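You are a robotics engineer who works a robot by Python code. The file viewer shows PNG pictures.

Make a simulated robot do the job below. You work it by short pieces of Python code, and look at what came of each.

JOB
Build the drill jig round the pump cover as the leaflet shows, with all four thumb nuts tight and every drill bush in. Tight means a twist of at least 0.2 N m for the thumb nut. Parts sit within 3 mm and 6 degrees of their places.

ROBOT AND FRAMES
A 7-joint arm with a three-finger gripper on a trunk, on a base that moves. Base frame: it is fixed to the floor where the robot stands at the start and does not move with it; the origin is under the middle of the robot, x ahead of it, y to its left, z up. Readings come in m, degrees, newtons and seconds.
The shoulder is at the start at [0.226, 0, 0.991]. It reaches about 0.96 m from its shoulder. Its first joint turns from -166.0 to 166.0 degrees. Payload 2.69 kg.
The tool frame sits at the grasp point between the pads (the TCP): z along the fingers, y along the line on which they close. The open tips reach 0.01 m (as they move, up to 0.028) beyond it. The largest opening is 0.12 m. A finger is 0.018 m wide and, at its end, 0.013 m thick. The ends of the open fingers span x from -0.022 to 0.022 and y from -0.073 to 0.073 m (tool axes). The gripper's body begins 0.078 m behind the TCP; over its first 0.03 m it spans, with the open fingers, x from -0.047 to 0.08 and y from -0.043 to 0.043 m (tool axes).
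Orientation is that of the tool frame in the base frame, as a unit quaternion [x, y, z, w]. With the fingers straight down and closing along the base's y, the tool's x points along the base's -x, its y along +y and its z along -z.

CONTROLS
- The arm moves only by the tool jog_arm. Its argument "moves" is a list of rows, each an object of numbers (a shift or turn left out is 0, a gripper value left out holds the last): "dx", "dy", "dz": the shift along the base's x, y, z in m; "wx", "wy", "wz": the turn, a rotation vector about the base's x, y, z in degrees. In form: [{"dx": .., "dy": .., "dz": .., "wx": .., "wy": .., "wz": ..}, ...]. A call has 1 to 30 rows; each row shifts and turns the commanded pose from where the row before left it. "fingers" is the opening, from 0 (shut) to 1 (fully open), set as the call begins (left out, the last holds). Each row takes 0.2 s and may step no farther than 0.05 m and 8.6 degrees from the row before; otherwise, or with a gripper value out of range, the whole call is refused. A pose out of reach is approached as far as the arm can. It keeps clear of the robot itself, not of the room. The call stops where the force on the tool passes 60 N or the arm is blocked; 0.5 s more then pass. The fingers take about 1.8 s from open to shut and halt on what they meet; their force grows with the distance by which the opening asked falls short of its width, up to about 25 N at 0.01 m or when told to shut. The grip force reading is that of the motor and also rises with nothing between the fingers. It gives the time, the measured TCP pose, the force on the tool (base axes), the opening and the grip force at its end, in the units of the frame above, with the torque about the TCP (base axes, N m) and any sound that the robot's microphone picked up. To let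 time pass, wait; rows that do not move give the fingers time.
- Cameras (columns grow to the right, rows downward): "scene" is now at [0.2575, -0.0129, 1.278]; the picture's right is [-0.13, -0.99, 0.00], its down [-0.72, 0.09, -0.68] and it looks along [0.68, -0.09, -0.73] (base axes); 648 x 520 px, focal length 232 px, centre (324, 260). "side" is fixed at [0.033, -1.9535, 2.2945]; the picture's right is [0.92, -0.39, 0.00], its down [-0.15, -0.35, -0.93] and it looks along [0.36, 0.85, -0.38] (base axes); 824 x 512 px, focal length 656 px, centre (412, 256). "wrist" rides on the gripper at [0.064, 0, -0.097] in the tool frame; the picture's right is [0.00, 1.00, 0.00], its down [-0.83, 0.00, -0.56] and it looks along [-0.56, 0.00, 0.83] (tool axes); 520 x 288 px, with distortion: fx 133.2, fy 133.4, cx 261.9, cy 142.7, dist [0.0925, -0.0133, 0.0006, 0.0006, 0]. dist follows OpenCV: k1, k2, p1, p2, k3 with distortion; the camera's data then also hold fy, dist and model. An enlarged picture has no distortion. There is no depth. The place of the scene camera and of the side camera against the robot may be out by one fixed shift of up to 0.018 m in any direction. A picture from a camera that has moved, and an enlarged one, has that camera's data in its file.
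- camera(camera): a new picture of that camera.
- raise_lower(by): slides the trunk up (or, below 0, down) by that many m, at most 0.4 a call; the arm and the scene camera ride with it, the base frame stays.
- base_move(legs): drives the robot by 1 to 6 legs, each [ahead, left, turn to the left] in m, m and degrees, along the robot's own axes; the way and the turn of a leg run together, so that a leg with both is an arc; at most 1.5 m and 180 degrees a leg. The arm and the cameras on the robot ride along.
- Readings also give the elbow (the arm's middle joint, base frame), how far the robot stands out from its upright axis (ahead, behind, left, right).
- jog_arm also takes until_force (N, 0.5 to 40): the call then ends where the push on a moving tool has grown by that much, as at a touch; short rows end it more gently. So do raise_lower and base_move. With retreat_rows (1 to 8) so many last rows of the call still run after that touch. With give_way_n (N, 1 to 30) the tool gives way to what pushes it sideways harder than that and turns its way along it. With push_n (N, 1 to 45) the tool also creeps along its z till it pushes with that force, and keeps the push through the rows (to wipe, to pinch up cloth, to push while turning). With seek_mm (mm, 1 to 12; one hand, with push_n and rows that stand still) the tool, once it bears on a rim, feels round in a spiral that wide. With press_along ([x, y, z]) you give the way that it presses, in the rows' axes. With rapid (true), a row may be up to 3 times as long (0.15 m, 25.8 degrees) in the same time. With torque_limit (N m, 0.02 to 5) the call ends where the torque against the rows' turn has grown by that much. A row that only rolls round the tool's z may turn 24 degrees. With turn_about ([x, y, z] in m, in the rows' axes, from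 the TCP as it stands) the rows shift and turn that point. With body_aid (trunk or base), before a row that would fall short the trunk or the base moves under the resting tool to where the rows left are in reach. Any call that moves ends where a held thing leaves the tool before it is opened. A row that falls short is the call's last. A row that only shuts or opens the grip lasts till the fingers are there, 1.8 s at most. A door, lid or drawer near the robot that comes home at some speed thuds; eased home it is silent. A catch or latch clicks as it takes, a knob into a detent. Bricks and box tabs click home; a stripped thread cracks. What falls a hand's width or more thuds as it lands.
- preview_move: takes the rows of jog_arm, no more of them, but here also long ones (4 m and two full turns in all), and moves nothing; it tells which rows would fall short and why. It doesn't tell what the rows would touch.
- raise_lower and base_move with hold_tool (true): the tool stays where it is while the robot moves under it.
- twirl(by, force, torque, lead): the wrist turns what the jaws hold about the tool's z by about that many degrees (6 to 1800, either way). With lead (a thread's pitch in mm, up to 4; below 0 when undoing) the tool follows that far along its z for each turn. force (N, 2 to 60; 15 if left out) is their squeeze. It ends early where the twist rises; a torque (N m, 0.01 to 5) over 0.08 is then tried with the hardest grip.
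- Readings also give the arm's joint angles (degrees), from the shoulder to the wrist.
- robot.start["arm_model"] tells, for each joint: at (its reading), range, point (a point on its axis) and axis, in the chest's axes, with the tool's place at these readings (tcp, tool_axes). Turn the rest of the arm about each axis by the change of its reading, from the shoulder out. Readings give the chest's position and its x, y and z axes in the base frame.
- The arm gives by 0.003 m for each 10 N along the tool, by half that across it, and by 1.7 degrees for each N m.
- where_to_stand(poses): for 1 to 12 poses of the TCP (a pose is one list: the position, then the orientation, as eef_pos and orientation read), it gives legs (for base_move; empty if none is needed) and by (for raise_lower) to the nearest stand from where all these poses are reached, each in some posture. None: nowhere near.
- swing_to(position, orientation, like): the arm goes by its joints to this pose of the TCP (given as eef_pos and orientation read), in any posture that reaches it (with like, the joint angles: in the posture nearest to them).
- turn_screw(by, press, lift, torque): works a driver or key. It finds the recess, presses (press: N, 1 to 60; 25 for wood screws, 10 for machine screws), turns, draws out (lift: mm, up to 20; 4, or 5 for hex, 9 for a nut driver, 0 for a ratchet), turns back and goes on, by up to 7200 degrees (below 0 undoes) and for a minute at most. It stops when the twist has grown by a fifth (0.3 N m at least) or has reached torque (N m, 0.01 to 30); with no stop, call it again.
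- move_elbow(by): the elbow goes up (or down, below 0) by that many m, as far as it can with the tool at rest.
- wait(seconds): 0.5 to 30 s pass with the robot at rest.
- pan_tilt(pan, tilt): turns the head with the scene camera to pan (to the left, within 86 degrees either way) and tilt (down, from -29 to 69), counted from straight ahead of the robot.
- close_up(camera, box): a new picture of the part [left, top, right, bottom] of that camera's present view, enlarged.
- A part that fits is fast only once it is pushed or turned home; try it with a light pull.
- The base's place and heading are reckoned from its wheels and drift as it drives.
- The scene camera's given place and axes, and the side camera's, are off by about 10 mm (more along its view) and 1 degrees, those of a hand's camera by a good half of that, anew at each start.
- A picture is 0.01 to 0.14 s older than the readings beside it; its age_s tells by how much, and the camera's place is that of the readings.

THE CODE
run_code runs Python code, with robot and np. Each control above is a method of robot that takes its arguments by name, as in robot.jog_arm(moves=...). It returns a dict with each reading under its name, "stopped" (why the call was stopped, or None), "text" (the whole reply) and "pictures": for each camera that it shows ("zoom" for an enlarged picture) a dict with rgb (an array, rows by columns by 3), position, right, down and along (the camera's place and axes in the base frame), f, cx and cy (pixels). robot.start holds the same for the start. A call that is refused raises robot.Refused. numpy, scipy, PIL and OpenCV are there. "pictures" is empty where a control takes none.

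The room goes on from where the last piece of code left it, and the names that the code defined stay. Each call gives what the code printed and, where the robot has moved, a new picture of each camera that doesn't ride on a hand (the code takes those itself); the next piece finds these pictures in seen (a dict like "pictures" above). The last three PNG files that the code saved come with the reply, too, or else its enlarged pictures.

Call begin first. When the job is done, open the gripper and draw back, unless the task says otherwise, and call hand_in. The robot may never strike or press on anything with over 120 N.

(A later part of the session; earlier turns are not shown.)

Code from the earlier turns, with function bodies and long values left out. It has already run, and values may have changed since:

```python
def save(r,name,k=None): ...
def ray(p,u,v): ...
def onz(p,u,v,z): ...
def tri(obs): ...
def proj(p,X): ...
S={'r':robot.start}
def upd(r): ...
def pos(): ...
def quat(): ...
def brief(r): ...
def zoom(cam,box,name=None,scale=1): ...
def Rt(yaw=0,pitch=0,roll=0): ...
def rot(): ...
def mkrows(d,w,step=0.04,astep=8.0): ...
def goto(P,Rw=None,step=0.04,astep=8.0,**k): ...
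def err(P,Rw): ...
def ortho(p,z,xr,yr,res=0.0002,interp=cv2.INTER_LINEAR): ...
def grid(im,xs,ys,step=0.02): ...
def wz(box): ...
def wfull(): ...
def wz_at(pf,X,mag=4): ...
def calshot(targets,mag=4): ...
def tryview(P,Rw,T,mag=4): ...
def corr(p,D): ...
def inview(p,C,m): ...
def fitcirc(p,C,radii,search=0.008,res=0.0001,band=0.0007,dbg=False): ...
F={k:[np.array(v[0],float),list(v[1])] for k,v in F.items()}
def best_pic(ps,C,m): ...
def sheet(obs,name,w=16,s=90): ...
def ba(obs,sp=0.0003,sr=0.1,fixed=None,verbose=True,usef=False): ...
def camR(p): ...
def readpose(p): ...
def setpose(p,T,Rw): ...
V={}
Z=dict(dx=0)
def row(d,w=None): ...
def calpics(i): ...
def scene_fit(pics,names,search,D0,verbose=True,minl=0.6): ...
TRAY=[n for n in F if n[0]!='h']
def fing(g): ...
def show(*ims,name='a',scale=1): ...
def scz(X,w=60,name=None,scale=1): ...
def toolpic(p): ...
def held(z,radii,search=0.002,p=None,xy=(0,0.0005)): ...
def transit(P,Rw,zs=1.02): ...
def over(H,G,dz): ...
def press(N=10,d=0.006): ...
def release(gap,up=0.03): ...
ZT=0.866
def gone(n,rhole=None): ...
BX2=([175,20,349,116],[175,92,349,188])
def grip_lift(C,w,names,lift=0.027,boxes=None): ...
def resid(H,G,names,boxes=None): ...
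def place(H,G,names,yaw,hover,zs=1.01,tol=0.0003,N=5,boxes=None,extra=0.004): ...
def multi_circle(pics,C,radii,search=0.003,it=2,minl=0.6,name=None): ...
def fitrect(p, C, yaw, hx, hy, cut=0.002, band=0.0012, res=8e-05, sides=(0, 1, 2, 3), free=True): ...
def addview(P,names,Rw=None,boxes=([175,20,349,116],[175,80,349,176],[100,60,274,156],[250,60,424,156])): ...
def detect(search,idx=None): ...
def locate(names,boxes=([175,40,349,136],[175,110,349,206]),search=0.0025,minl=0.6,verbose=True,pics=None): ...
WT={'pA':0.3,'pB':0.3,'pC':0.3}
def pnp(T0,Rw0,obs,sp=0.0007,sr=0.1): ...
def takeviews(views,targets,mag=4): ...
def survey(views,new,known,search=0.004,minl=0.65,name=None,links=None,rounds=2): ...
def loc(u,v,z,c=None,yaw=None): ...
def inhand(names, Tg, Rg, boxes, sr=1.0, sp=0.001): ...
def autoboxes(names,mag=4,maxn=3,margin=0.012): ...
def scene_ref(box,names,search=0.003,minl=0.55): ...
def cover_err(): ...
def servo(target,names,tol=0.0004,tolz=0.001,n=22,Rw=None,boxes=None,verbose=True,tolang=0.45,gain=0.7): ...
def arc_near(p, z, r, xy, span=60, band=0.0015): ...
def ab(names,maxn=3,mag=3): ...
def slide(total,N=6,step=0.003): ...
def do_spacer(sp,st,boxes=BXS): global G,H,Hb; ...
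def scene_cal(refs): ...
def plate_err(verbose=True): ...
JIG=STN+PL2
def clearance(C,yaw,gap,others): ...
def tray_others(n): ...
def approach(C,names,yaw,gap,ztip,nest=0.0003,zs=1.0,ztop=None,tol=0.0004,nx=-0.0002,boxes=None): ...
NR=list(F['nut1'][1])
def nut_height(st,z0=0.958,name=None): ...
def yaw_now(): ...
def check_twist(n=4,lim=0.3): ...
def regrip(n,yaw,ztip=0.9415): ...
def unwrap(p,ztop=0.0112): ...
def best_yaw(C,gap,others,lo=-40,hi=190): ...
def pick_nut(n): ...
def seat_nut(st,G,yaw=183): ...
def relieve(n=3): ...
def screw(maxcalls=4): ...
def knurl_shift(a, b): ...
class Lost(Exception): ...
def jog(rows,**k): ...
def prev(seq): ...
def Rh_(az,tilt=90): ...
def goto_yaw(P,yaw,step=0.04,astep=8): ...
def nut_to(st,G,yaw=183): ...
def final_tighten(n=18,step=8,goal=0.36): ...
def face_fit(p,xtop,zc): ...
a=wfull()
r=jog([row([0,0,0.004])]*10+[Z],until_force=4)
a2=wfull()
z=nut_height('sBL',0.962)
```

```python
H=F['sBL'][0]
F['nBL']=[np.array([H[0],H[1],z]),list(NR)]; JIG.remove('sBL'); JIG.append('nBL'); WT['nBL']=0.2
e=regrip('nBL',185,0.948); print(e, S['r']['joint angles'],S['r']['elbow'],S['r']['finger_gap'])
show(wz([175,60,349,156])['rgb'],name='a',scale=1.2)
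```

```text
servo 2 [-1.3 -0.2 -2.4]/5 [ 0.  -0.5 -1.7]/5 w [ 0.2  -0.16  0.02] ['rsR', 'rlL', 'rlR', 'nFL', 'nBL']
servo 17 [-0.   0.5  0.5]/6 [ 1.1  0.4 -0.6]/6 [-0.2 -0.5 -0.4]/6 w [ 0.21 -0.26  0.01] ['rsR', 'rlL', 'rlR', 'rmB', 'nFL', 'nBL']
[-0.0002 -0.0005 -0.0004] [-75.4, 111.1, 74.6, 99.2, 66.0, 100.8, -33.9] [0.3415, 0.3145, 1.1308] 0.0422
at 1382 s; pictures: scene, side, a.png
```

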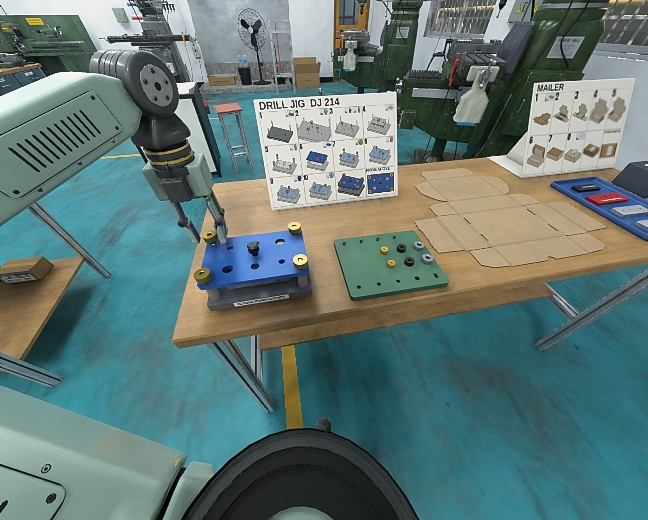

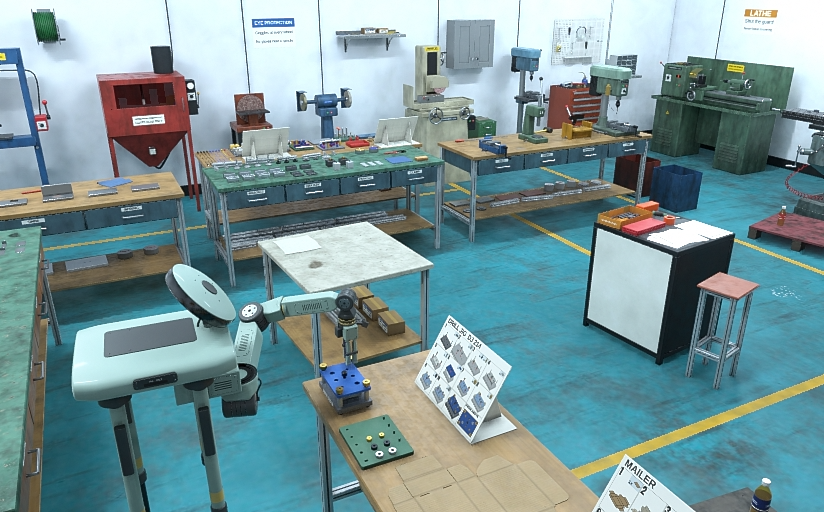

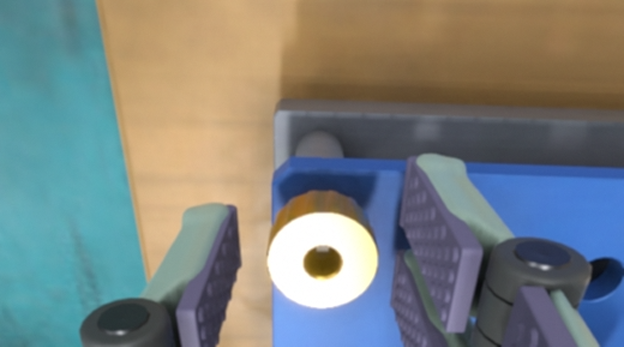

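```python
r=upd(robot.twirl(by=900,force=15,torque=0.25,lead=1.25)); print(r['text'][:900])
r=jog([Z],fingers=fing(0.042)); r=jog([row([0,0,0.005])]*7+[Z]); brief(r); print(S['r']['joint angles'],S['r']['elbow'])
z=nut_height('nBL',0.960)
show(V['sp']['rgb'],name='a',scale=1)
```

```text
t: 1441.5
eef_pos: [0.6655, 0.1699, 0.9722]
orientation: [-0.132, 0.991, 0.006, 0.003]
force: [-0.4, 0.5, 0.5]
mean force: [0.13, -0.2, 0.02]
moment: [0.0, 0.0, -0.01]
finger_gap: 0.041
grip_force: 0.0
joint angles: [-69.6, 97.2, 63.0, 99.7, 78.1, 115.2, 130.6]
elbow: [0.3795, 0.3235, 1.0468]
trunk travel left (down, up): [-0.565, 0.048]
robot x, y, heading: [0.0014, 0.0038, -0.4]
stands out: [0.716, 0.306, 0.389, 0.306]
chest position: [0.126, 0.0005, 0.9867]
chest axes: [[1.0, 0.0, 0.0], [0.0, 1.0, 0.0], [0.0, 0.0, 1.0]]
head pan, tilt: [-7.3, 46.9]
fingers rolled: 900.0
strokes: 6
t 1443.8 pos [0.6662, 0.1695, 1.0072] q [-0.132, 0.991, 0.006, 0.003] F [-0.1, 0.4, 0.1] M [-0.02, 0.0, -0.01] gap 0.041 grip 0.0 stopped None
[-72.4, 108.3, 68.1, 96.2, 69.1, 108.7, 134.2] [0.3582, 0.3102, 1.1157]
nBL top 959.68 gap to plate 2.28 lateral 0.13 inl 0.88 8
at 1444 s; pictures: scene, side, a.png
```

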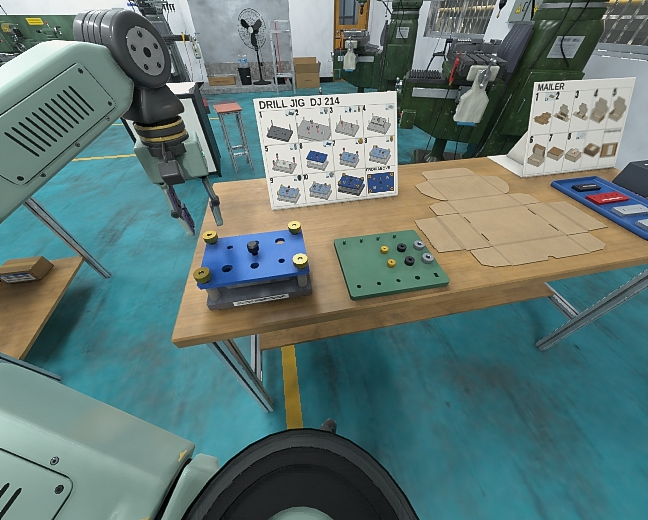

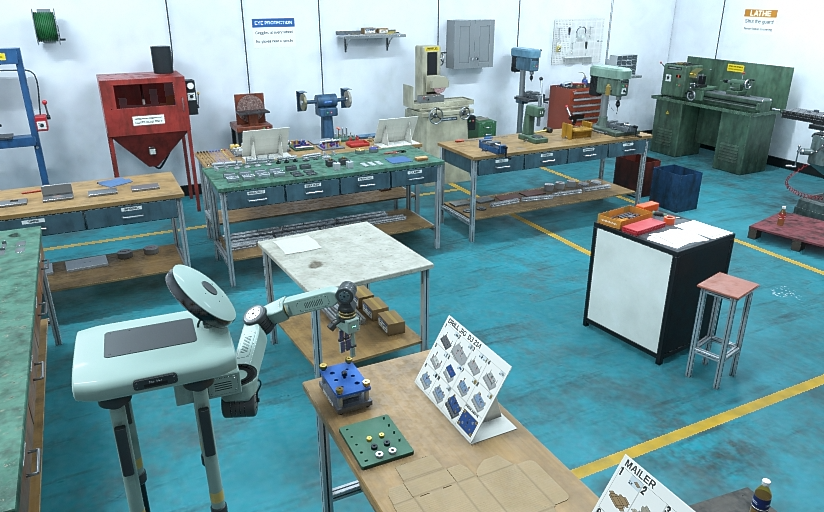

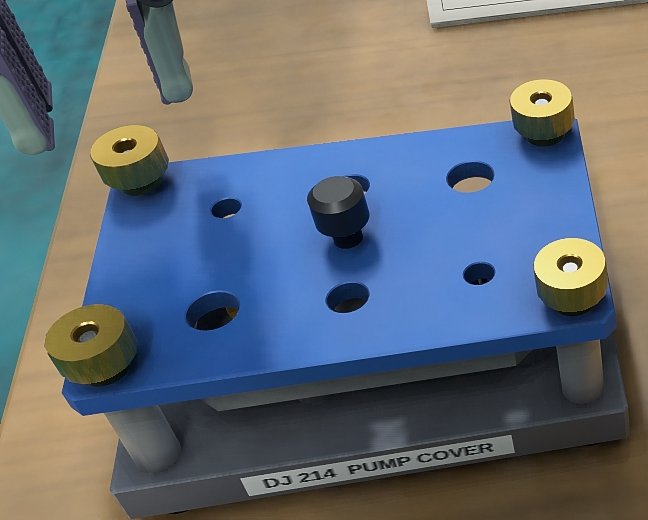

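```python
F['nBL'][0][2]=z
if S['r']['joint angles'][5]>108: upd(robot.move_elbow(by=0.05))
e=regrip('nBL',185,0.945); print(e, S['r']['joint angles'],S['r']['elbow'],S['r']['finger_gap'])
if e is not None and np.hypot(*e[:2])<0.0008:
    r=upd(robot.twirl(by=750,force=15,torque=0.2,lead=1.25)); print(r['text'][:1100])
    r=jog([Z],fingers=fing(0.042)); r=jog([row([0,0,0.005])]*7+[Z]); brief(r); print(S['r']['joint angles'],S['r']['elbow'])
    z=nut_height('nBL',0.958)
    show(V['sp']['rgb'],name='a',scale=1)
```

```text
servo 2 [-1.1  1.  -2.6]/5 [-0.4  0.  -1.4]/5 w [-0.07  0.06 -0.16] ['rsR', 'rlL', 'rlR', 'nFL', 'nBL']
servo 20 [-0.2  0.6  0.1]/6 [-0.1  0.6  0.1]/6 [-0.3 -0.4  0.1]/6 w [-0.06 -0.   -0.16] ['rsR', 'rlL', 'rlR', 'rmB', 'nFL', 'nBL']
[-0.0003 -0.0004  0.0001] [-76.2, 113.6, 76.5, 99.5, 64.3, 98.3, -33.2] [0.3391, 0.308, 1.1406] 0.041
t: 1526.6
eef_pos: [0.6636, 0.1706, 0.968]
orientation: [0.968, -0.251, 0.001, 0.002]
force: [0.5, 0.8, 0.3]
mean force: [0.16, 0.1, 0.18]
moment: [-0.02, -0.02, 0.01]
finger_gap: 0.0407
grip_force: 0.1
joint angles: [-69.7, 95.6, 62.9, 100.1, 78.6, 115.4, -5.2]
elbow: [0.3773, 0.3218, 1.044]
trunk travel left (down, up): [-0.569, 0.044]
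robot x, y, heading: [0.0014, 0.0038, -0.4]
stands out: [0.747, 0.306, 0.391, 0.306]
chest position: [0.1266, -0.0011, 0.9929]
chest axes: [[1.0, 0.0, 0.0], [0.0, 1.0, 0.0], [0.0, 0.0, 1.0]]
head pan, tilt: [-7.3, 46.9]
fingers rolled: 555.0
strokes: 7
stopped: the twist at the wrist rose to the torque asked for
t 1529.3 pos [0.6648, 0.1704, 1.0024] q [0.968, -0.251, 0.0, 0.002] F [0.4, 0.3, 0.0] M [0.0, 0.04, 0.01] gap 0.0417 grip 0.1 stopped None
[-73.2, 108.7, 69.3, 96.7, 67.9, 107.2, -1.2] [0.3561, 0.3125, 1.1185]
nBL top 957.66 gap to plate 0.26 lateral 0.08 inl 0.49 8
at 1529 s; pictures: scene, side, a.png
```

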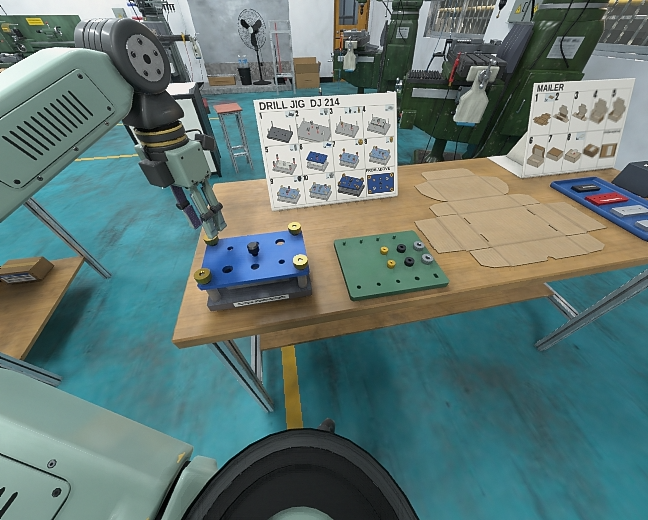

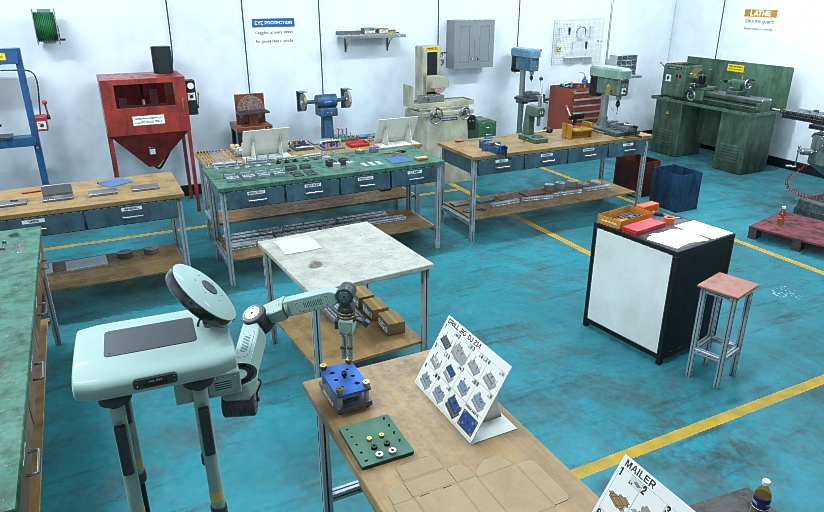

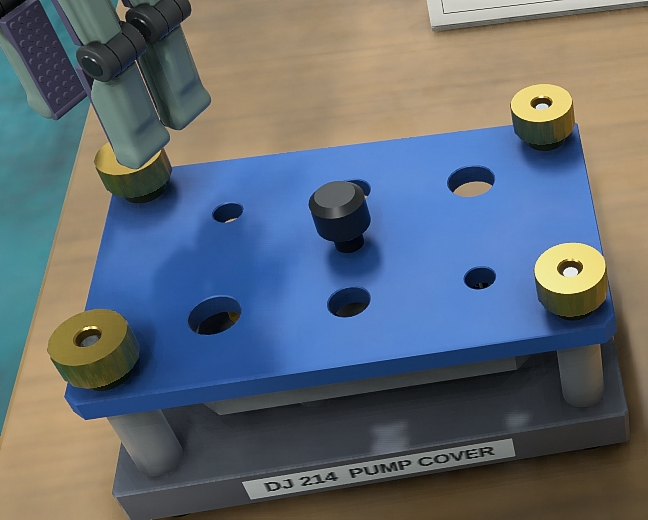

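```python
F['nBL'][0][2]=0.9574; WT['nBL']=1
e=regrip('nBL',185,0.942); print(e, S['r']['joint angles'],S['r']['elbow'],S['r']['finger_gap'])
if e is not None and np.hypot(*e[:2])<0.0008:
    out=final_tighten()
```

```text
servo 3 [-1.1  0.5 -2.8]/5 [-1.3  0.7 -1.6]/5 [ 0.8 -0.6  0.8]/6 w [-0.32 -0.12  0.12] ['rsR', 'rlL', 'rlR', 'rmB', 'nFL', 'nBL']
servo 6 [-0.8  0.8  0.3]/6 [0.5 0.5 0.9]/6 [0.  0.  0.4]/6 w [0.28 0.25 0.12] ['rsR', 'rlL', 'rlR', 'rmB', 'nFL', 'nBL']
[0.     0.     0.0004] [-75.9, 110.4, 74.8, 100.4, 66.8, 99.9, -34.3] [0.3392, 0.317, 1.126] 0.0417
grip 0.0269 [0.0, -0.3, -0.5] [-0.03, 0.0, -0.02]
(turned, Mz) [(7, 0.21), (15, 0.26), (23, 0.23), (31, 0.27), (39, 0.17), (47, 0.24), (55, 0.3), (63, 0.22), (72, 0.19), (79, 0.3), (87, 0.32), (95, 0.42), (103, 0.43)]
t 1550.8 pos [0.665, 0.17, 0.9695] q [-0.652, 0.758, 0.002, -0.005] F [-2.0, -3.7, -0.4] M [0.03, 0.0, 0.43] gap 0.0267 grip 24.5 stopped None
at 1551 s; pictures: scene, side, a.png
```

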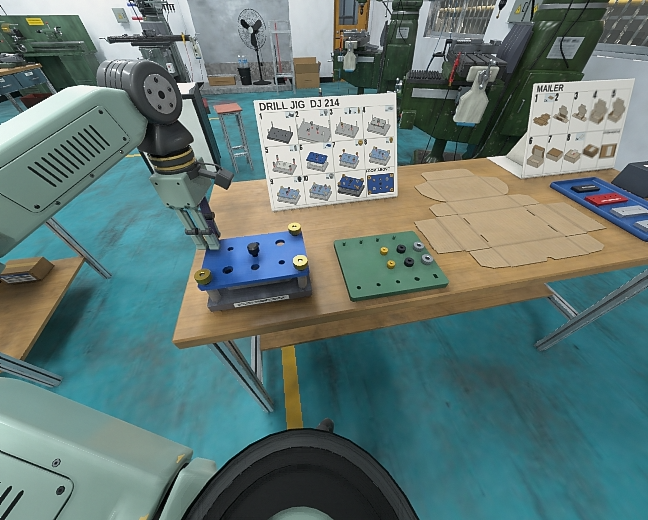

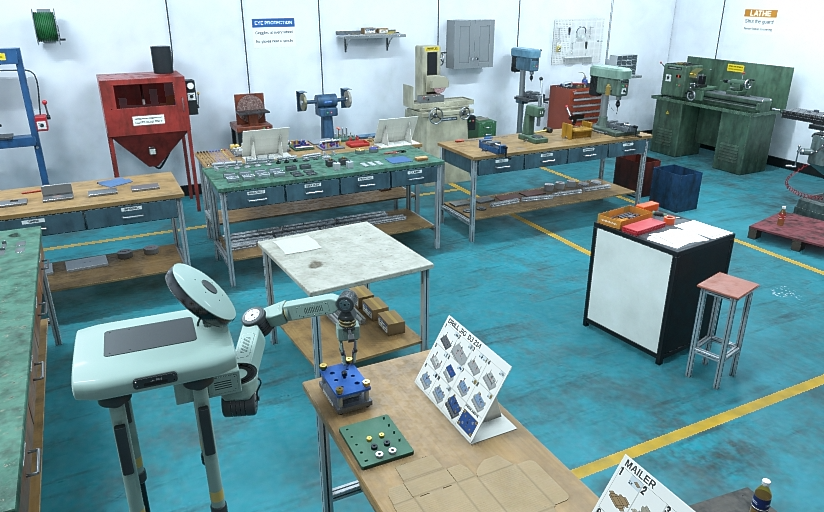

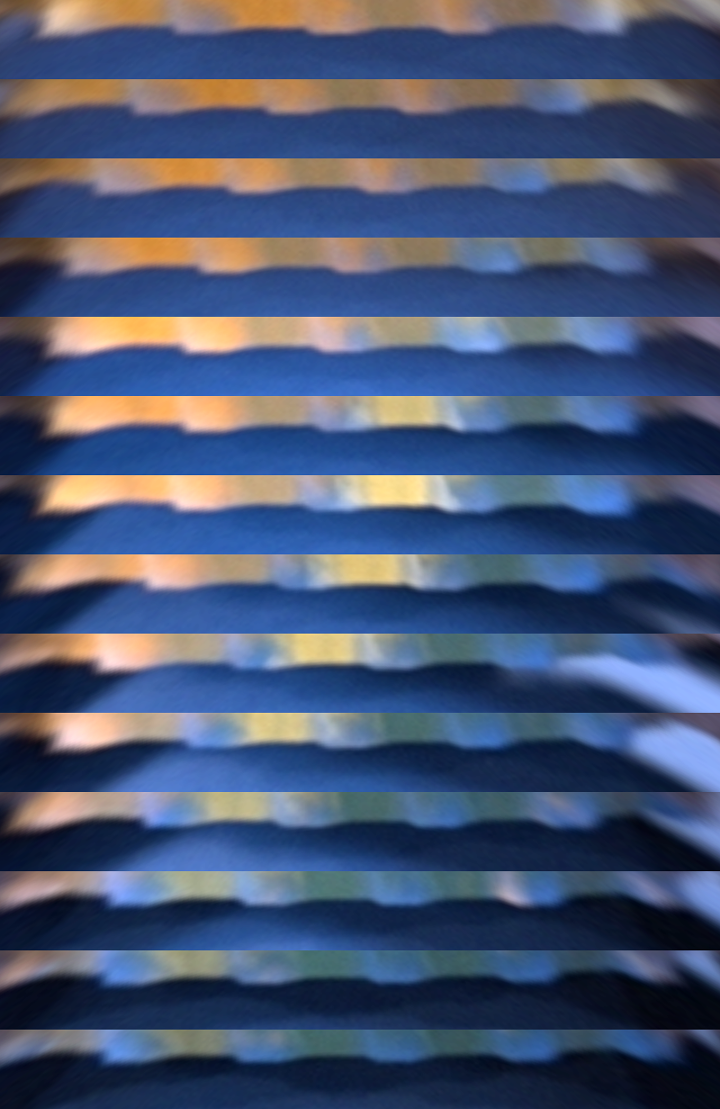

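```python
r=release(0.042,0.06); brief(r)
p=pos(); goto([p[0],p[1],1.03],None,step=0.02)
X=F['nFR'][0]; goto_yaw([X[0],X[1],1.03],120); print(S['r']['joint angles'],S['r']['elbow'])
if S['r']['joint angles'][5]>108: upd(robot.move_elbow(by=0.05))
e=regrip('nFR',120,0.942); print(e, S['r']['joint angles'],S['r']['elbow'],S['r']['finger_gap'])
if e is not None and np.hypot(*e[:2])<0.0008:
    out=final_tighten(n=10,step=6,goal=0.30)
```

```text
t 1553.7 pos [0.6654, 0.1687, 1.0323] q [-0.649, 0.761, 0.0, -0.006] F [0.1, 0.5, 0.4] M [0.03, 0.03, 0.0] gap 0.042 grip 0.1 stopped None
[-67.7, 117.5, 60.4, 116.4, 51.9, 101.3, 0.0] [0.3748, 0.274, 1.1744]
servo 2 [-0.  -0.3 -4.9]/4 [-0.2 -0.1  0.3]/4 w [ 0.06 -0.1  -0.04] ['rsL', 'rlR', 'rmB', 'nFR']
servo 6 [-0.4  0.1  0.4]/4 [-0.3  0.2  0.2]/4 [-0.3  0.2  0.3]/4 w [ 0.11 -0.14 -0.03] ['rsL', 'rlR', 'rmB', 'nFR']
[-0.0003  0.0002  0.0003] [-67.9, 113.6, 65.9, 122.8, 57.0, 95.5, -1.8] [0.379, 0.2891, 1.1502] 0.042
grip 0.0268 [-1.2, -0.2, 0.0] [-0.02, -0.01, 0.02]
(turned, Mz) [(5, 0.23), (11, 0.25), (17, 0.31), (23, 0.32)]
t 1567.0 pos [0.5721, -0.0128, 0.9682] q [0.748, -0.663, 0.0, 0.001] F [-0.5, -0.2, 0.1] M [0.04, -0.01, 0.32] gap 0.0268 grip 24.2 stopped None
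at 1567 s; pictures: scene, side, a.png
```

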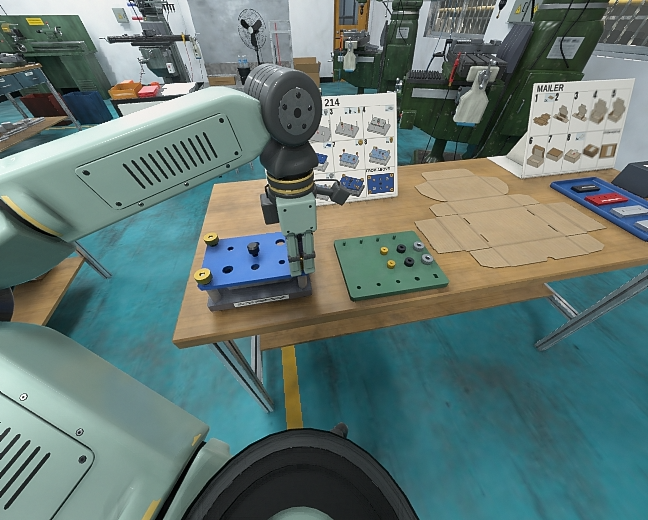

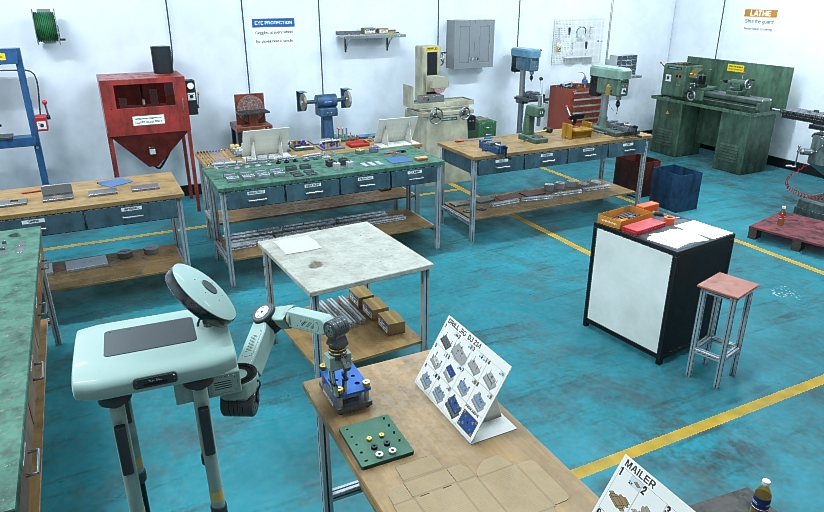

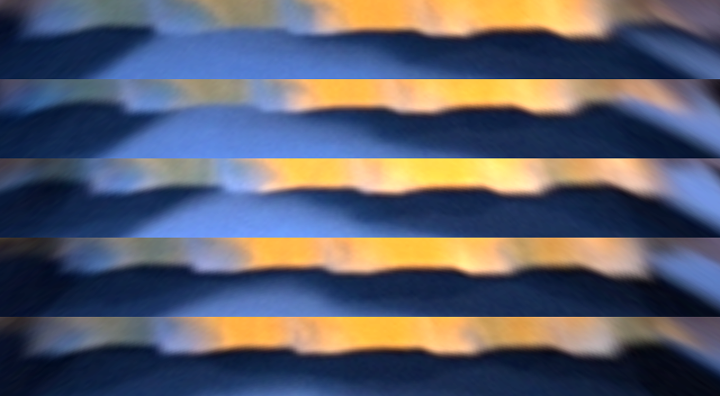

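```python
def recheck(n,yaw):
    r=release(0.042,0.06)
    p=pos(); goto([p[0],p[1],1.03],None,step=0.02)
    X=F[n][0]; goto_yaw([X[0],X[1],1.03],yaw)
    if S['r']['joint angles'][5]>108: upd(robot.move_elbow(by=0.05))
    e=regrip(n,yaw,0.942); print(e, S['r']['joint angles'],S['r']['elbow'],S['r']['finger_gap'])
    if e is not None and np.hypot(*e[:2])<0.0008:
        return final_tighten(n=10,step=6,goal=0.30)
out=recheck('nBR',150)
```

```text
servo 4 [-1.3 -0.2  0.2]/6 [0.6 1.3 0.1]/7 [-0.6  0.3 -0.3]/6 w [ 0.29 -0.07  0.01] ['rsL', 'rsR', 'rlR', 'rmF', 'nBR', 'nBL']
servo 2 [ 0.8  1.4 -0.1]/6 [ 0.1 -0.2 -0.3]/6 w [ 0.24 -0.06  0.04] ['rsL', 'rsR', 'rlR', 'rmF', 'nBR', 'nBL']
[ 0.0001 -0.0002 -0.0003] [-57.1, 113.2, 75.0, 104.2, 63.4, 97.5, -22.1] [0.434, 0.2552, 1.1389] 0.0421
grip 0.0272 [-0.2, -0.4, 0.2] [-0.03, 0.06, -0.02]
(turned, Mz) [(6, 0.18), (12, 0.24), (17, 0.22), (23, 0.26), (29, 0.37), (35, 0.41)]
t 1584.0 pos [0.6744, -0.0059, 0.969] q [0.842, -0.539, 0.001, 0.001] F [2.4, -1.3, -2.8] M [-0.01, -0.04, 0.41] gap 0.0268 grip 25.0 stopped None
at 1584 s; pictures: scene, side, a.png
```

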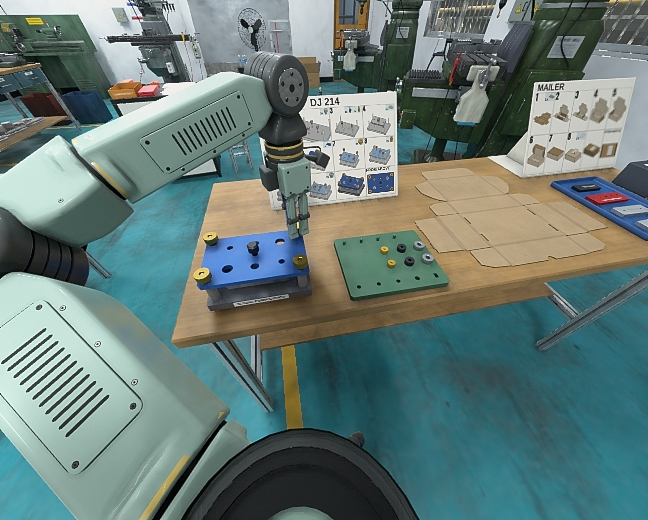

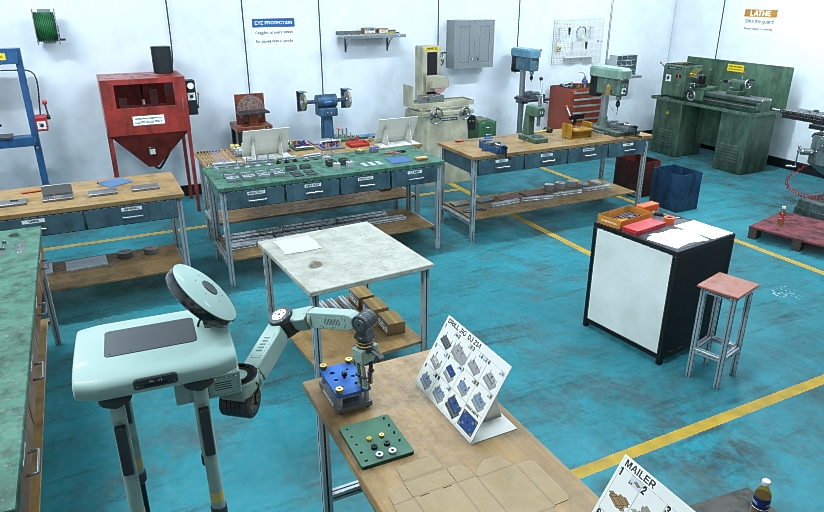

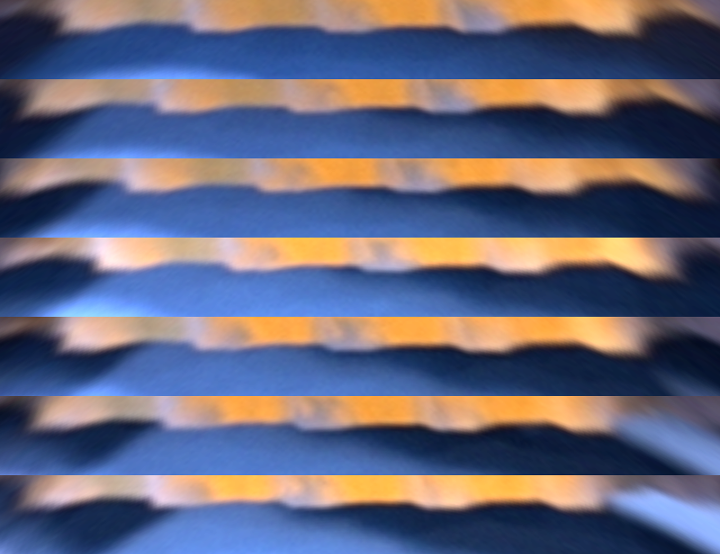

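```python
out=recheck('nFL',150)
```

```text
servo 1 [ 0.4  0.9 -1.9]/3 w [-0.   -0.21 -0.23] ['rlL', 'rmF', 'nFL']
servo 13 [-0.1  0.5  0.1]/3 [-0.1  0.5  0. ]/3 [-0.2  0.1  0.5]/3 w [ 0.04 -0.16 -0.25] ['rlL', 'rmF', 'nFL']
[-0.0002  0.0001  0.0005] [-89.9, 107.4, 65.4, 118.3, 62.4, 102.1, -5.4] [0.2603, 0.3361, 1.1136] 0.0424
grip 0.0269 [-0.4, -0.4, -0.3] [0.03, 0.01, 0.03]
(turned, Mz) [(6, 0.25), (11, 0.26), (18, 0.32), (23, 0.28), (29, 0.37)]
t 1605.1 pos [0.5616, 0.1638, 0.9694] q [0.87, -0.493, -0.001, 0.0] F [3.3, -4.2, 0.3] M [-0.05, -0.05, 0.37] gap 0.0268 grip 24.8 stopped None
at 1605 s; pictures: scene, side, a.png
```

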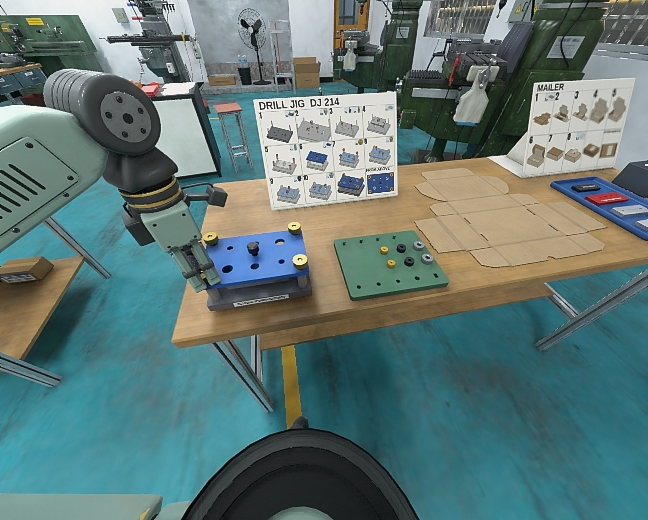

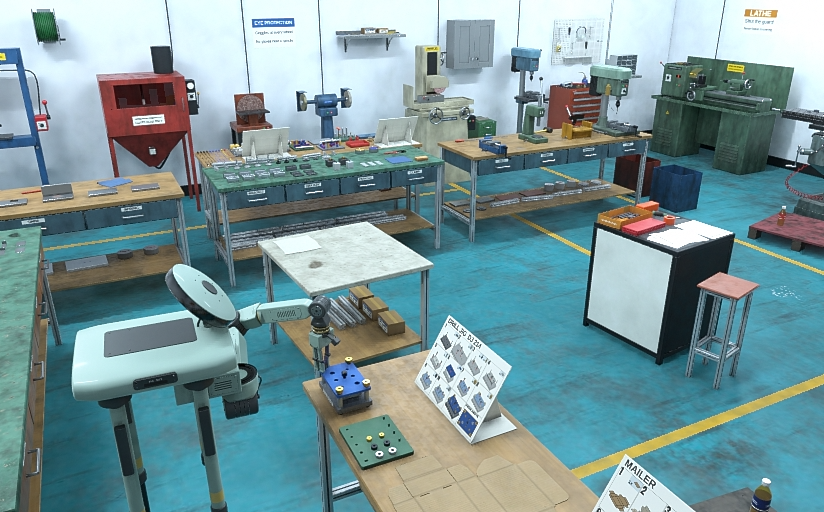

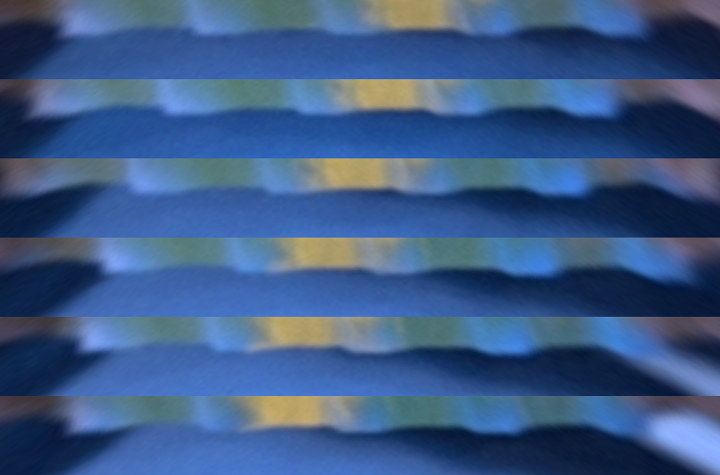

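```python
r=release(0.042,0.06); p=pos(); goto([p[0],p[1],1.03],None,step=0.02)
goto_yaw([0.60,0.08,1.03],150)
tg=[F[n][0] for n in ['rsL','rsR','rlL','rlR','rmF','rmB','nFL','nFR','nBL','nBR']]
vw=takeviews([([0.60,0.08,1.02],Rt(150)),([0.62,0.10,1.02],Rt(90)),([0.62,0.05,1.02],Rt(90)),([0.63,0.08,1.02],Rt(0)),([0.60,0.08,1.02],Rt(0)),([0.62,0.08,1.02],Rt(-40))],tg)
old={n:F[n][0].copy() for n in JIG}; oldr={n:list(F[n][1]) for n in JIG}
obs=survey(vw,JIG,[],name='b')
for n in JIG: print(n,((F[n][0]-old[n])*1000).round(2))
lf=zoom('scene',[250,90,402,212]) ; show(lf['rgb'],name='a',scale=1.6)
```

```text
rsL [645.95 131.65 935.52] [12.25] [0.03, 0.06, 0.04, 0.08]
rsR [591.38  24.42 936.08] [12.24] [0.06, 0.03, 0.02, 0.04, 0.05, 0.11]
rlL [585.9  128.46 935.63] [20.52] [0.47, 0.09, 0.04, 0.04, 0.04]
rlR [651.47  27.56 935.84] [20.56] [0.01, 0.05, 0.03, 0.02]
rmF [585.58  76.27 935.97] [16.36] [0.08, 0.07, 0.03, 0.06, 0.04, 0.11]
rmB [651.78  79.81 935.53] [16.57] [0.06, 0.07, 0.01, 0.08, 0.04]
nBR [675.29  -6.56 957.34] [27.1   7.42] [0.0]
nFL [561.16 163.4  956.85] [27.13  8.26] [0.01, 0.01]
nFR [571.4  -12.67 956.99] [27.16  8.28] [0.03, 0.03, 0.05, 0.09, 0.15]
nBL [665.35 169.44 956.95] [27.24  9.6 ] [0.02, 0.02, 0.03]
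rsL [-0.17 -0.31 -0.64]
rsR [-0.26 -0.54 -0.21]
rlL [-0.25 -0.21 -0.76]
rlR [-0.07 -0.57 -0.33]
rmF [-0.26 -0.44 -0.36]
rmB [-0.12 -0.35 -0.62]
nBR [-0.18 -0.36  0.17]
nFL [-0.48 -0.14 -0.74]
nFR [-0.19 -0.61 -0.41]
nBL [-0.1  -0.11 -0.45]
at 1620 s; pictures: scene, side, b.png, a.png
```

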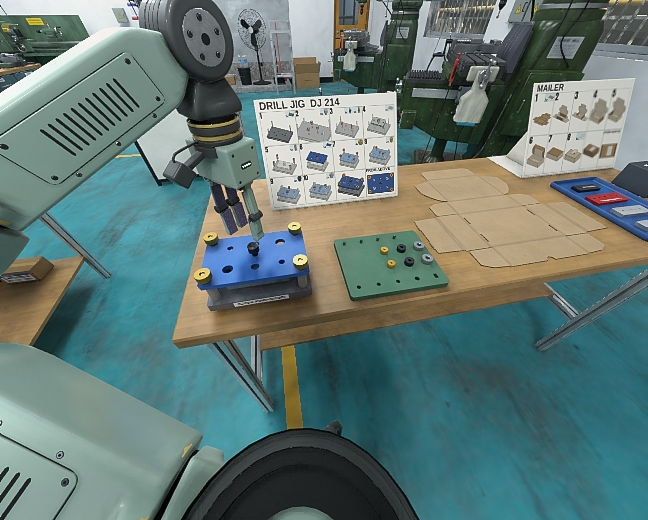

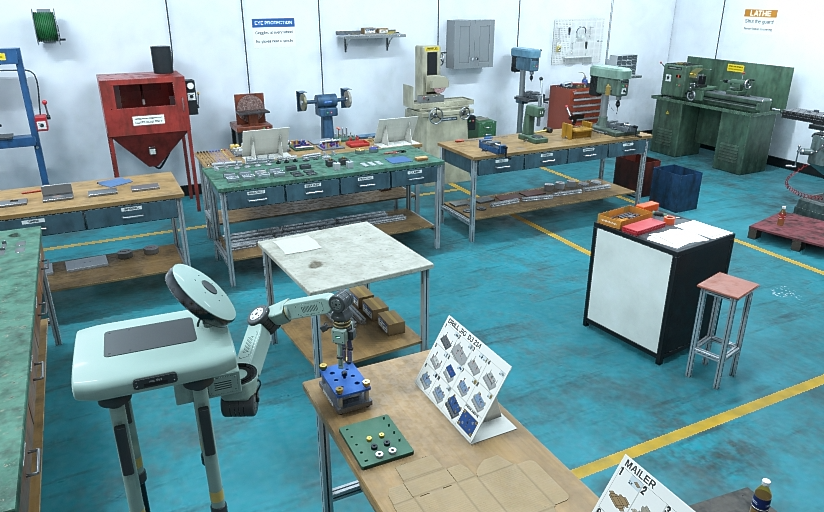

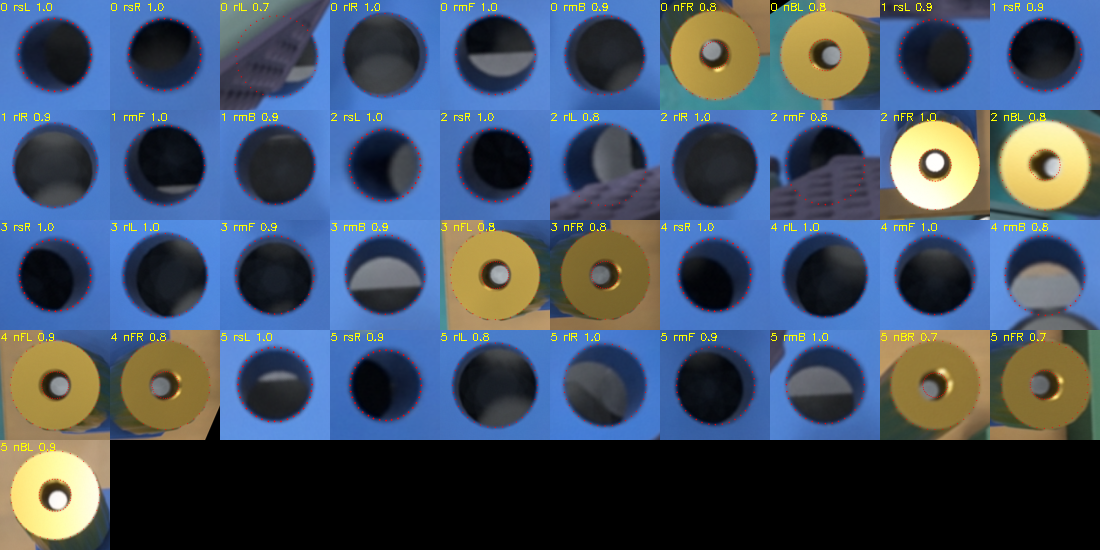

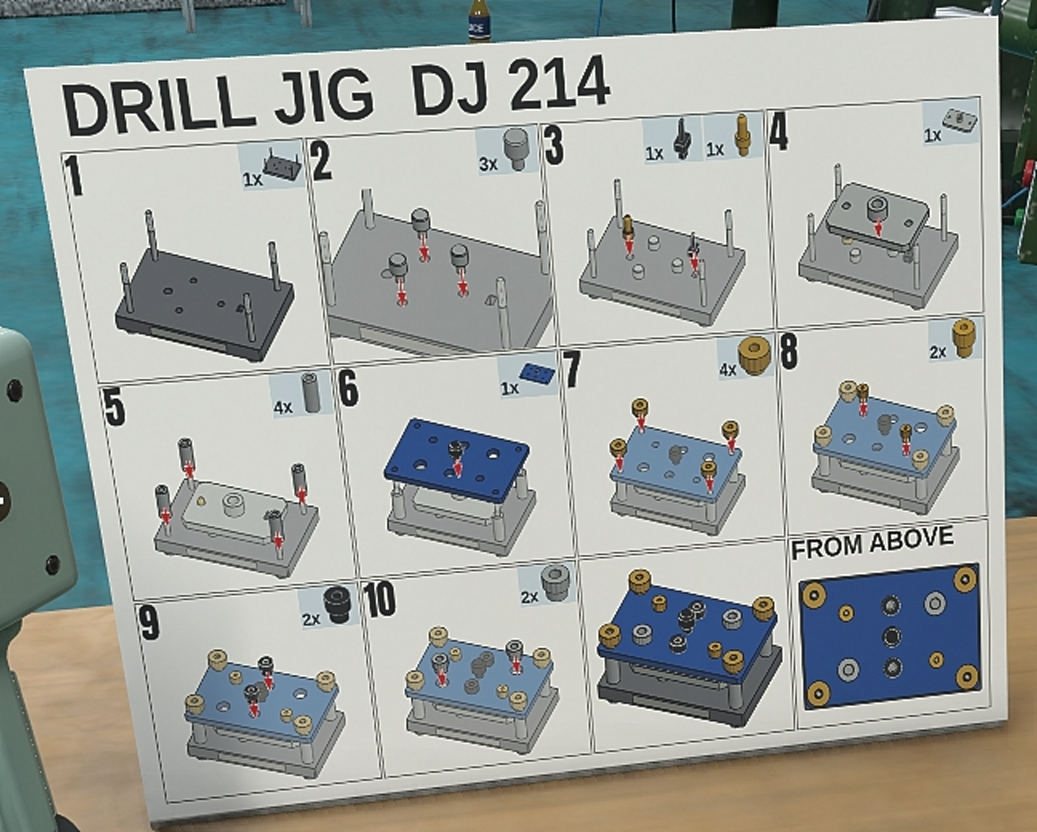

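```python
for n in ['nBR','nFL','nFR','nBL']: F[n][1]=[0.01357]
print({n:(F[n][0].round(4),(np.array(F[n][1])*2000).round(1)) for n in TRAY})
KN=np.array([(F['rmF'][0][0]+F['rmB'][0][0])/2,(F['rmF'][0][1]+F['rmB'][0][1])/2,0.966])
jo=[(F[n][0],0.014) for n in ['nBR','nFL','nFR','nBL']]+[(KN,0.011)]
for h,d in [('rsL',0.018),('rsR',0.018),('rmF',0.022),('rmB',0.022),('rlL',0.026),('rlR',0.026)]:
    print(h,[(y,round(clearance(F[h][0],y,d+0.007,jo)*1000,1)) for y in range(-45,196,15)])
    jo.append((F[h][0],d/2))
to={'sb1':0.009,'sb2':0.009,'mb1':0.011,'mb2':0.011,'lb1':0.013,'lb2':0.013}
for n in list(to):
    d=to.pop(n)*2
    print(n,[(y,round(clearance(F[n][0],y,d+0.007,[(F[k][0],r_) for k,r_ in to.items()])*1000,1)) for y in range(-45,196,15)])
```

```text
{'sb1': (array([ 0.6102, -0.2199,  0.8784]), array([17.4,  5.5])), 'sb2': (array([ 0.6562, -0.218 ,  0.8784]), array([17.4,  5.5])), 'mb1': (array([ 0.612 , -0.265 ,  0.8781]), array([21.5,  7.9])), 'mb2': (array([ 0.6581, -0.2629,  0.8781]), array([21.5,  7.8])), 'lb1': (array([ 0.614 , -0.3103,  0.8782]), array([25.3, 11.5])), 'lb2': (array([ 0.6602, -0.309 ,  0.8785]), array([25.3, 11.5])), 'ebt1': (array([ 0.5603, -0.1316,  0.8661]), array([9.])), 'ebt2': (array([ 0.5622, -0.1767,  0.8661]), array([9.1])), 'ebt3': (array([ 0.5641, -0.2217,  0.8661]), array([9.])), 'erp': (array([ 0.5659, -0.2669,  0.866 ]), array([11.]))}
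rsL [(-45, np.float64(0.4)), (-30, np.float64(2.4)), (-15, np.float64(1.5)), (0, np.float64(-2.2)), (15, np.float64(-5.9)), (30, np.float64(-0.8)), (45, np.float64(3.9)), (60, np.float64(8.5)), (75, np.float64(14.7)), (90, np.float64(14.3)), (105, np.float64(8.1)), (120, np.float64(2.6)), (135, np.float64(0.9)), (150, np.float64(2.4)), (165, np.float64(1.5)), (180, np.float64(1.4)), (195, np.float64(5.8))]
rsR [(-45, np.float64(0.6)), (-30, np.float64(2.1)), (-15, np.float64(1.0)), (0, np.float64(1.3)), (15, np.float64(6.0)), (30, np.float64(12.4)), (45, np.float64(16.4)), (60, np.float64(10.0)), (75, np.float64(4.7)), (90, np.float64(0.6)), (105, np.float64(-5.3)), (120, np.float64(-4.1)), (135, np.float64(0.4)), (150, np.float64(2.1)), (165, np.float64(1.0)), (180, np.float64(-2.9)), (195, np.float64(-6.1))]
rmF [(-45, np.float64(-11.0)), (-30, np.float64(-5.7)), (-15, np.float64(-1.0)), (0, np.float64(5.6)), (15, np.float64(12.6)), (30, np.float64(9.1)), (45, np.float64(4.2)), (60, np.float64(-2.4)), (75, np.float64(-7.4)), (90, np.float64(-5.9)), (105, np.float64(-6.6)), (120, np.float64(-5.3)), (135, np.float64(1.7)), (150, np.float64(7.3)), (165, np.float64(11.4)), (180, np.float64(8.4)), (195, np.float64(1.5))]
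rmB [(-45, np.float64(1.7)), (-30, np.float64(7.3)), (-15, np.float64(11.4)), (0, np.float64(8.4)), (15, np.float64(1.5)), (30, np.float64(-3.9)), (45, np.float64(-8.8)), (60, np.float64(-11.0)), (75, np.float64(-7.5)), (90, np.float64(-5.9)), (105, np.float64(-6.6)), (120, np.float64(-9.4)), (135, np.float64(-11.0)), (150, np.float64(-5.7)), (165, np.float64(-1.0)), (180, np.float64(5.6)), (195, np.float64(12.6))]
rlL [(-45, np.float64(7.8)), (-30, np.float64(2.4)), (-15, np.float64(-3.6)), (0, np.float64(-8.6)), (15, np.float64(-3.8)), (30, np.float64(-1.4)), (45, np.float64(-1.8)), (60, np.float64(-5.1)), (75, np.float64(-8.3)), (90, np.float64(-1.6)), (105, np.float64(3.7)), (120, np.float64(9.7)), (135, np.float64(4.9)), (150, np.float64(4.7)), (165, np.float64(9.4)), (180, np.float64(2.0)), (195, np.float64(-2.5))]
rlR [(-45, np.float64(4.9)), (-30, np.float64(4.8)), (-15, np.float64(8.3)), (0, np.float64(0.9)), (15, np.float64(-3.7)), (30, np.float64(-2.5)), (45, np.float64(-3.0)), (60, np.float64(-2.8)), (75, np.float64(3.4)), (90, np.float64(10.6)), (105, np.float64(15.7)), (120, np.float64(13.6)), (135, np.float64(6.6)), (150, np.float64(1.2)), (165, np.float64(-4.7)), (180, np.float64(-9.7)), (195, np.float64(-4.9))]
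sb1 [(-45, np.float64(2.8)), (-30, np.float64(7.5)), (-15, np.float64(6.5)), (0, np.float64(8.1)), (15, np.float64(7.0)), (30, np.float64(7.1)), (45, np.float64(11.3)), (60, np.float64(11.0)), (75, np.float64(9.5)), (90, np.float64(11.1)), (105, np.float64(10.0)), (120, np.float64(6.5)), (135, np.float64(0.6)), (150, np.float64(1.2)), (165, np.float64(6.1)), (180, np.float64(8.1)), (195, np.float64(7.0))]
sb2 [(-45, np.float64(13.0)), (-30, np.float64(7.9)), (-15, np.float64(6.4)), (0, np.float64(7.9)), (15, np.float64(6.9)), (30, np.float64(6.9)), (45, np.float64(11.1)), (60, np.float64(17.5)), (75, np.float64(22.0)), (90, np.float64(15.7)), (105, np.float64(10.6)), (120, np.float64(6.4)), (135, np.float64(0.5)), (150, np.float64(1.1)), (165, np.float64(5.9)), (180, np.float64(7.9)), (195, np.float64(6.9))]
mb1 [(-45, np.float64(-0.4)), (-30, np.float64(5.1)), (-15, np.float64(2.9)), (0, np.float64(4.4)), (15, np.float64(3.3)), (30, np.float64(3.8)), (45, np.float64(8.9)), (60, np.float64(7.8)), (75, np.float64(5.6)), (90, np.float64(7.1)), (105, np.float64(6.1)), (120, np.float64(4.8)), (135, np.float64(-1.7)), (150, np.float64(-2.5)), (165, np.float64(2.3)), (180, np.float64(4.4)), (195, np.float64(3.3))]
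mb2 [(-45, np.float64(11.7)), (-30, np.float64(5.8)), (-15, np.float64(3.5)), (0, np.float64(5.1)), (15, np.float64(4.0)), (30, np.float64(4.5)), (45, np.float64(9.4)), (60, np.float64(16.4)), (75, np.float64(21.5)), (90, np.float64(15.8)), (105, np.float64(10.0)), (120, np.float64(5.4)), (135, np.float64(-1.1)), (150, np.float64(-1.9)), (165, np.float64(3.0)), (180, np.float64(5.1)), (195, np.float64(4.0))]
lb1 [(-45, np.float64(-3.1)), (-30, np.float64(3.8)), (-15, np.float64(9.0)), (0, np.float64(15.1)), (15, np.float64(22.2)), (30, np.float64(18.2)), (45, np.float64(11.2)), (60, np.float64(4.5)), (75, np.float64(1.8)), (90, np.float64(3.2)), (105, np.float64(2.0)), (120, np.float64(3.4)), (135, np.float64(9.5)), (150, np.float64(16.8)), (165, np.float64(21.9)), (180, np.float64(16.7)), (195, np.float64(10.2))]
lb2 [(-45, 1000), (-30, 1000), (-15, 1000), (0, 1000), (15, 1000), (30, 1000), (45, 1000), (60, 1000), (75, 1000), (90, 1000), (105, 1000), (120, 1000), (135, 1000), (150, 1000), (165, 1000), (180, 1000), (195, 1000)]
at 1620 s; pictures: none, as the robot has not moved
```

```python
goto([0.62,0.05,1.04],None)
goto_yaw([0.61,-0.20,1.04],80); print(S['r']['joint angles'],S['r']['elbow'])
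n='sb1'; C=F[n][0].copy()
e=approach(C,TRAY,80,0.026,ZT+0.002); print(e)
show(wz([200,85,324,154])['rgb'],name='a',scale=1.2)
```

```text
[-30.9, 118.4, 68.9, 100.1, 57.6, 103.2, 21.5] [0.5113, 0.1309, 1.1739]
servo 3 [ -1.4   1.2 -24. ]/6 [-0.8  0.6 -0.5]/6 [-0.6  0.1 -0.6]/6 w [-0.1  -0.2   0.12] ['sb1', 'sb2', 'mb1', 'mb2', 'ebt3', 'erp']
servo 9 [-0.   0.5  0.4]/6 [-0.3 -0.9  0.4]/6 [-0.  -0.1  0.4]/6 w [-0.08 -0.15  0.22] ['sb1', 'sb2', 'mb1', 'mb2', 'ebt3', 'erp']
[-0.     -0.0001  0.0004]
at 1634 s; pictures: scene, side, a.png
```

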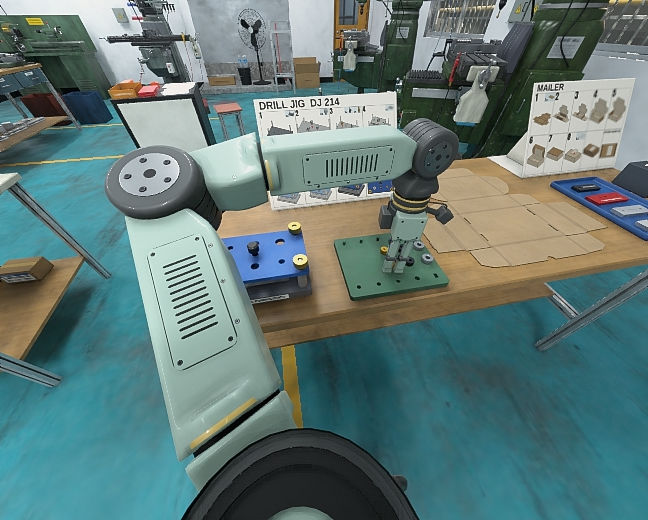

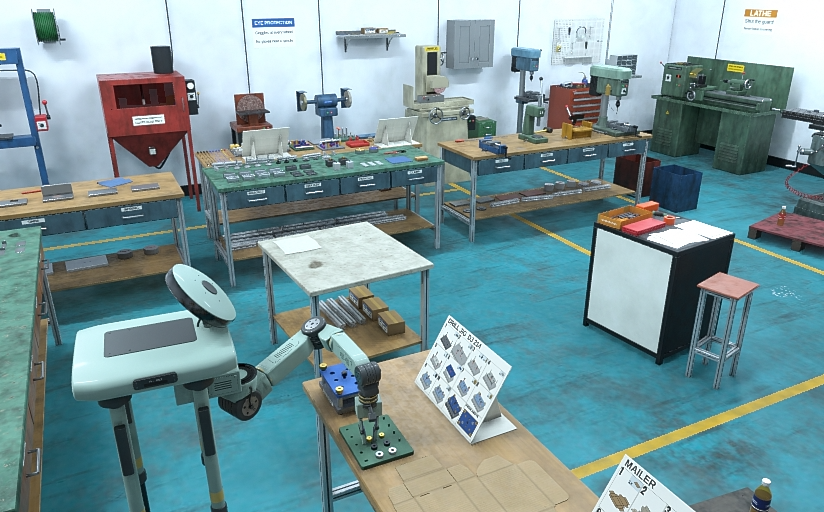

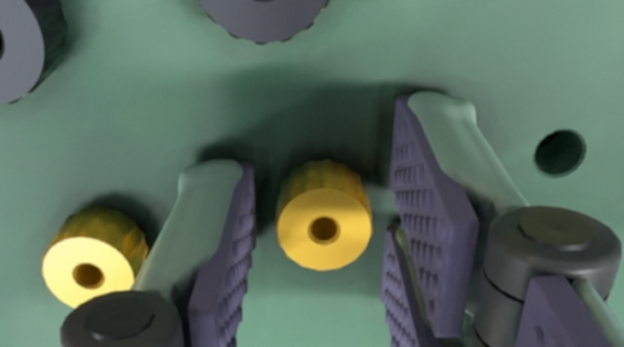

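```python
g=grip_lift(C,0.018,[k for k in TRAY if k!=n],lift=0.03,boxes=BX2)
p=wz([200,95,324,164]); o=held(g[2],F[n][1],p=p)
T=pos()
s1=scz(T+[0,0,-0.025],0.1,name='b',scale=1)
show(p['rgb'],name='a',scale=1.2)
```

```text
t 1636.4 pos [0.6101, -0.2189, 0.8951] q [-0.641, 0.767, 0.001, -0.001] F [-0.9, 0.6, -1.0] M [-0.03, 0.0, 0.0] gap 0.0162 grip 22.1 stopped None
part top in tool [-0.047   0.295  16.4529]
t 1639.0 pos [0.6096, -0.2166, 0.926] q [-0.641, 0.767, 0.001, -0.001] F [-0.3, 0.0, -0.7] M [0.0, -0.04, 0.01] gap 0.0162 grip 22.5 stopped None
held [-0.1683  0.5209 16.4529] [17.1007  5.8013] 0.85 0.7
at 1639 s; pictures: scene, side, b.png, a.png
```

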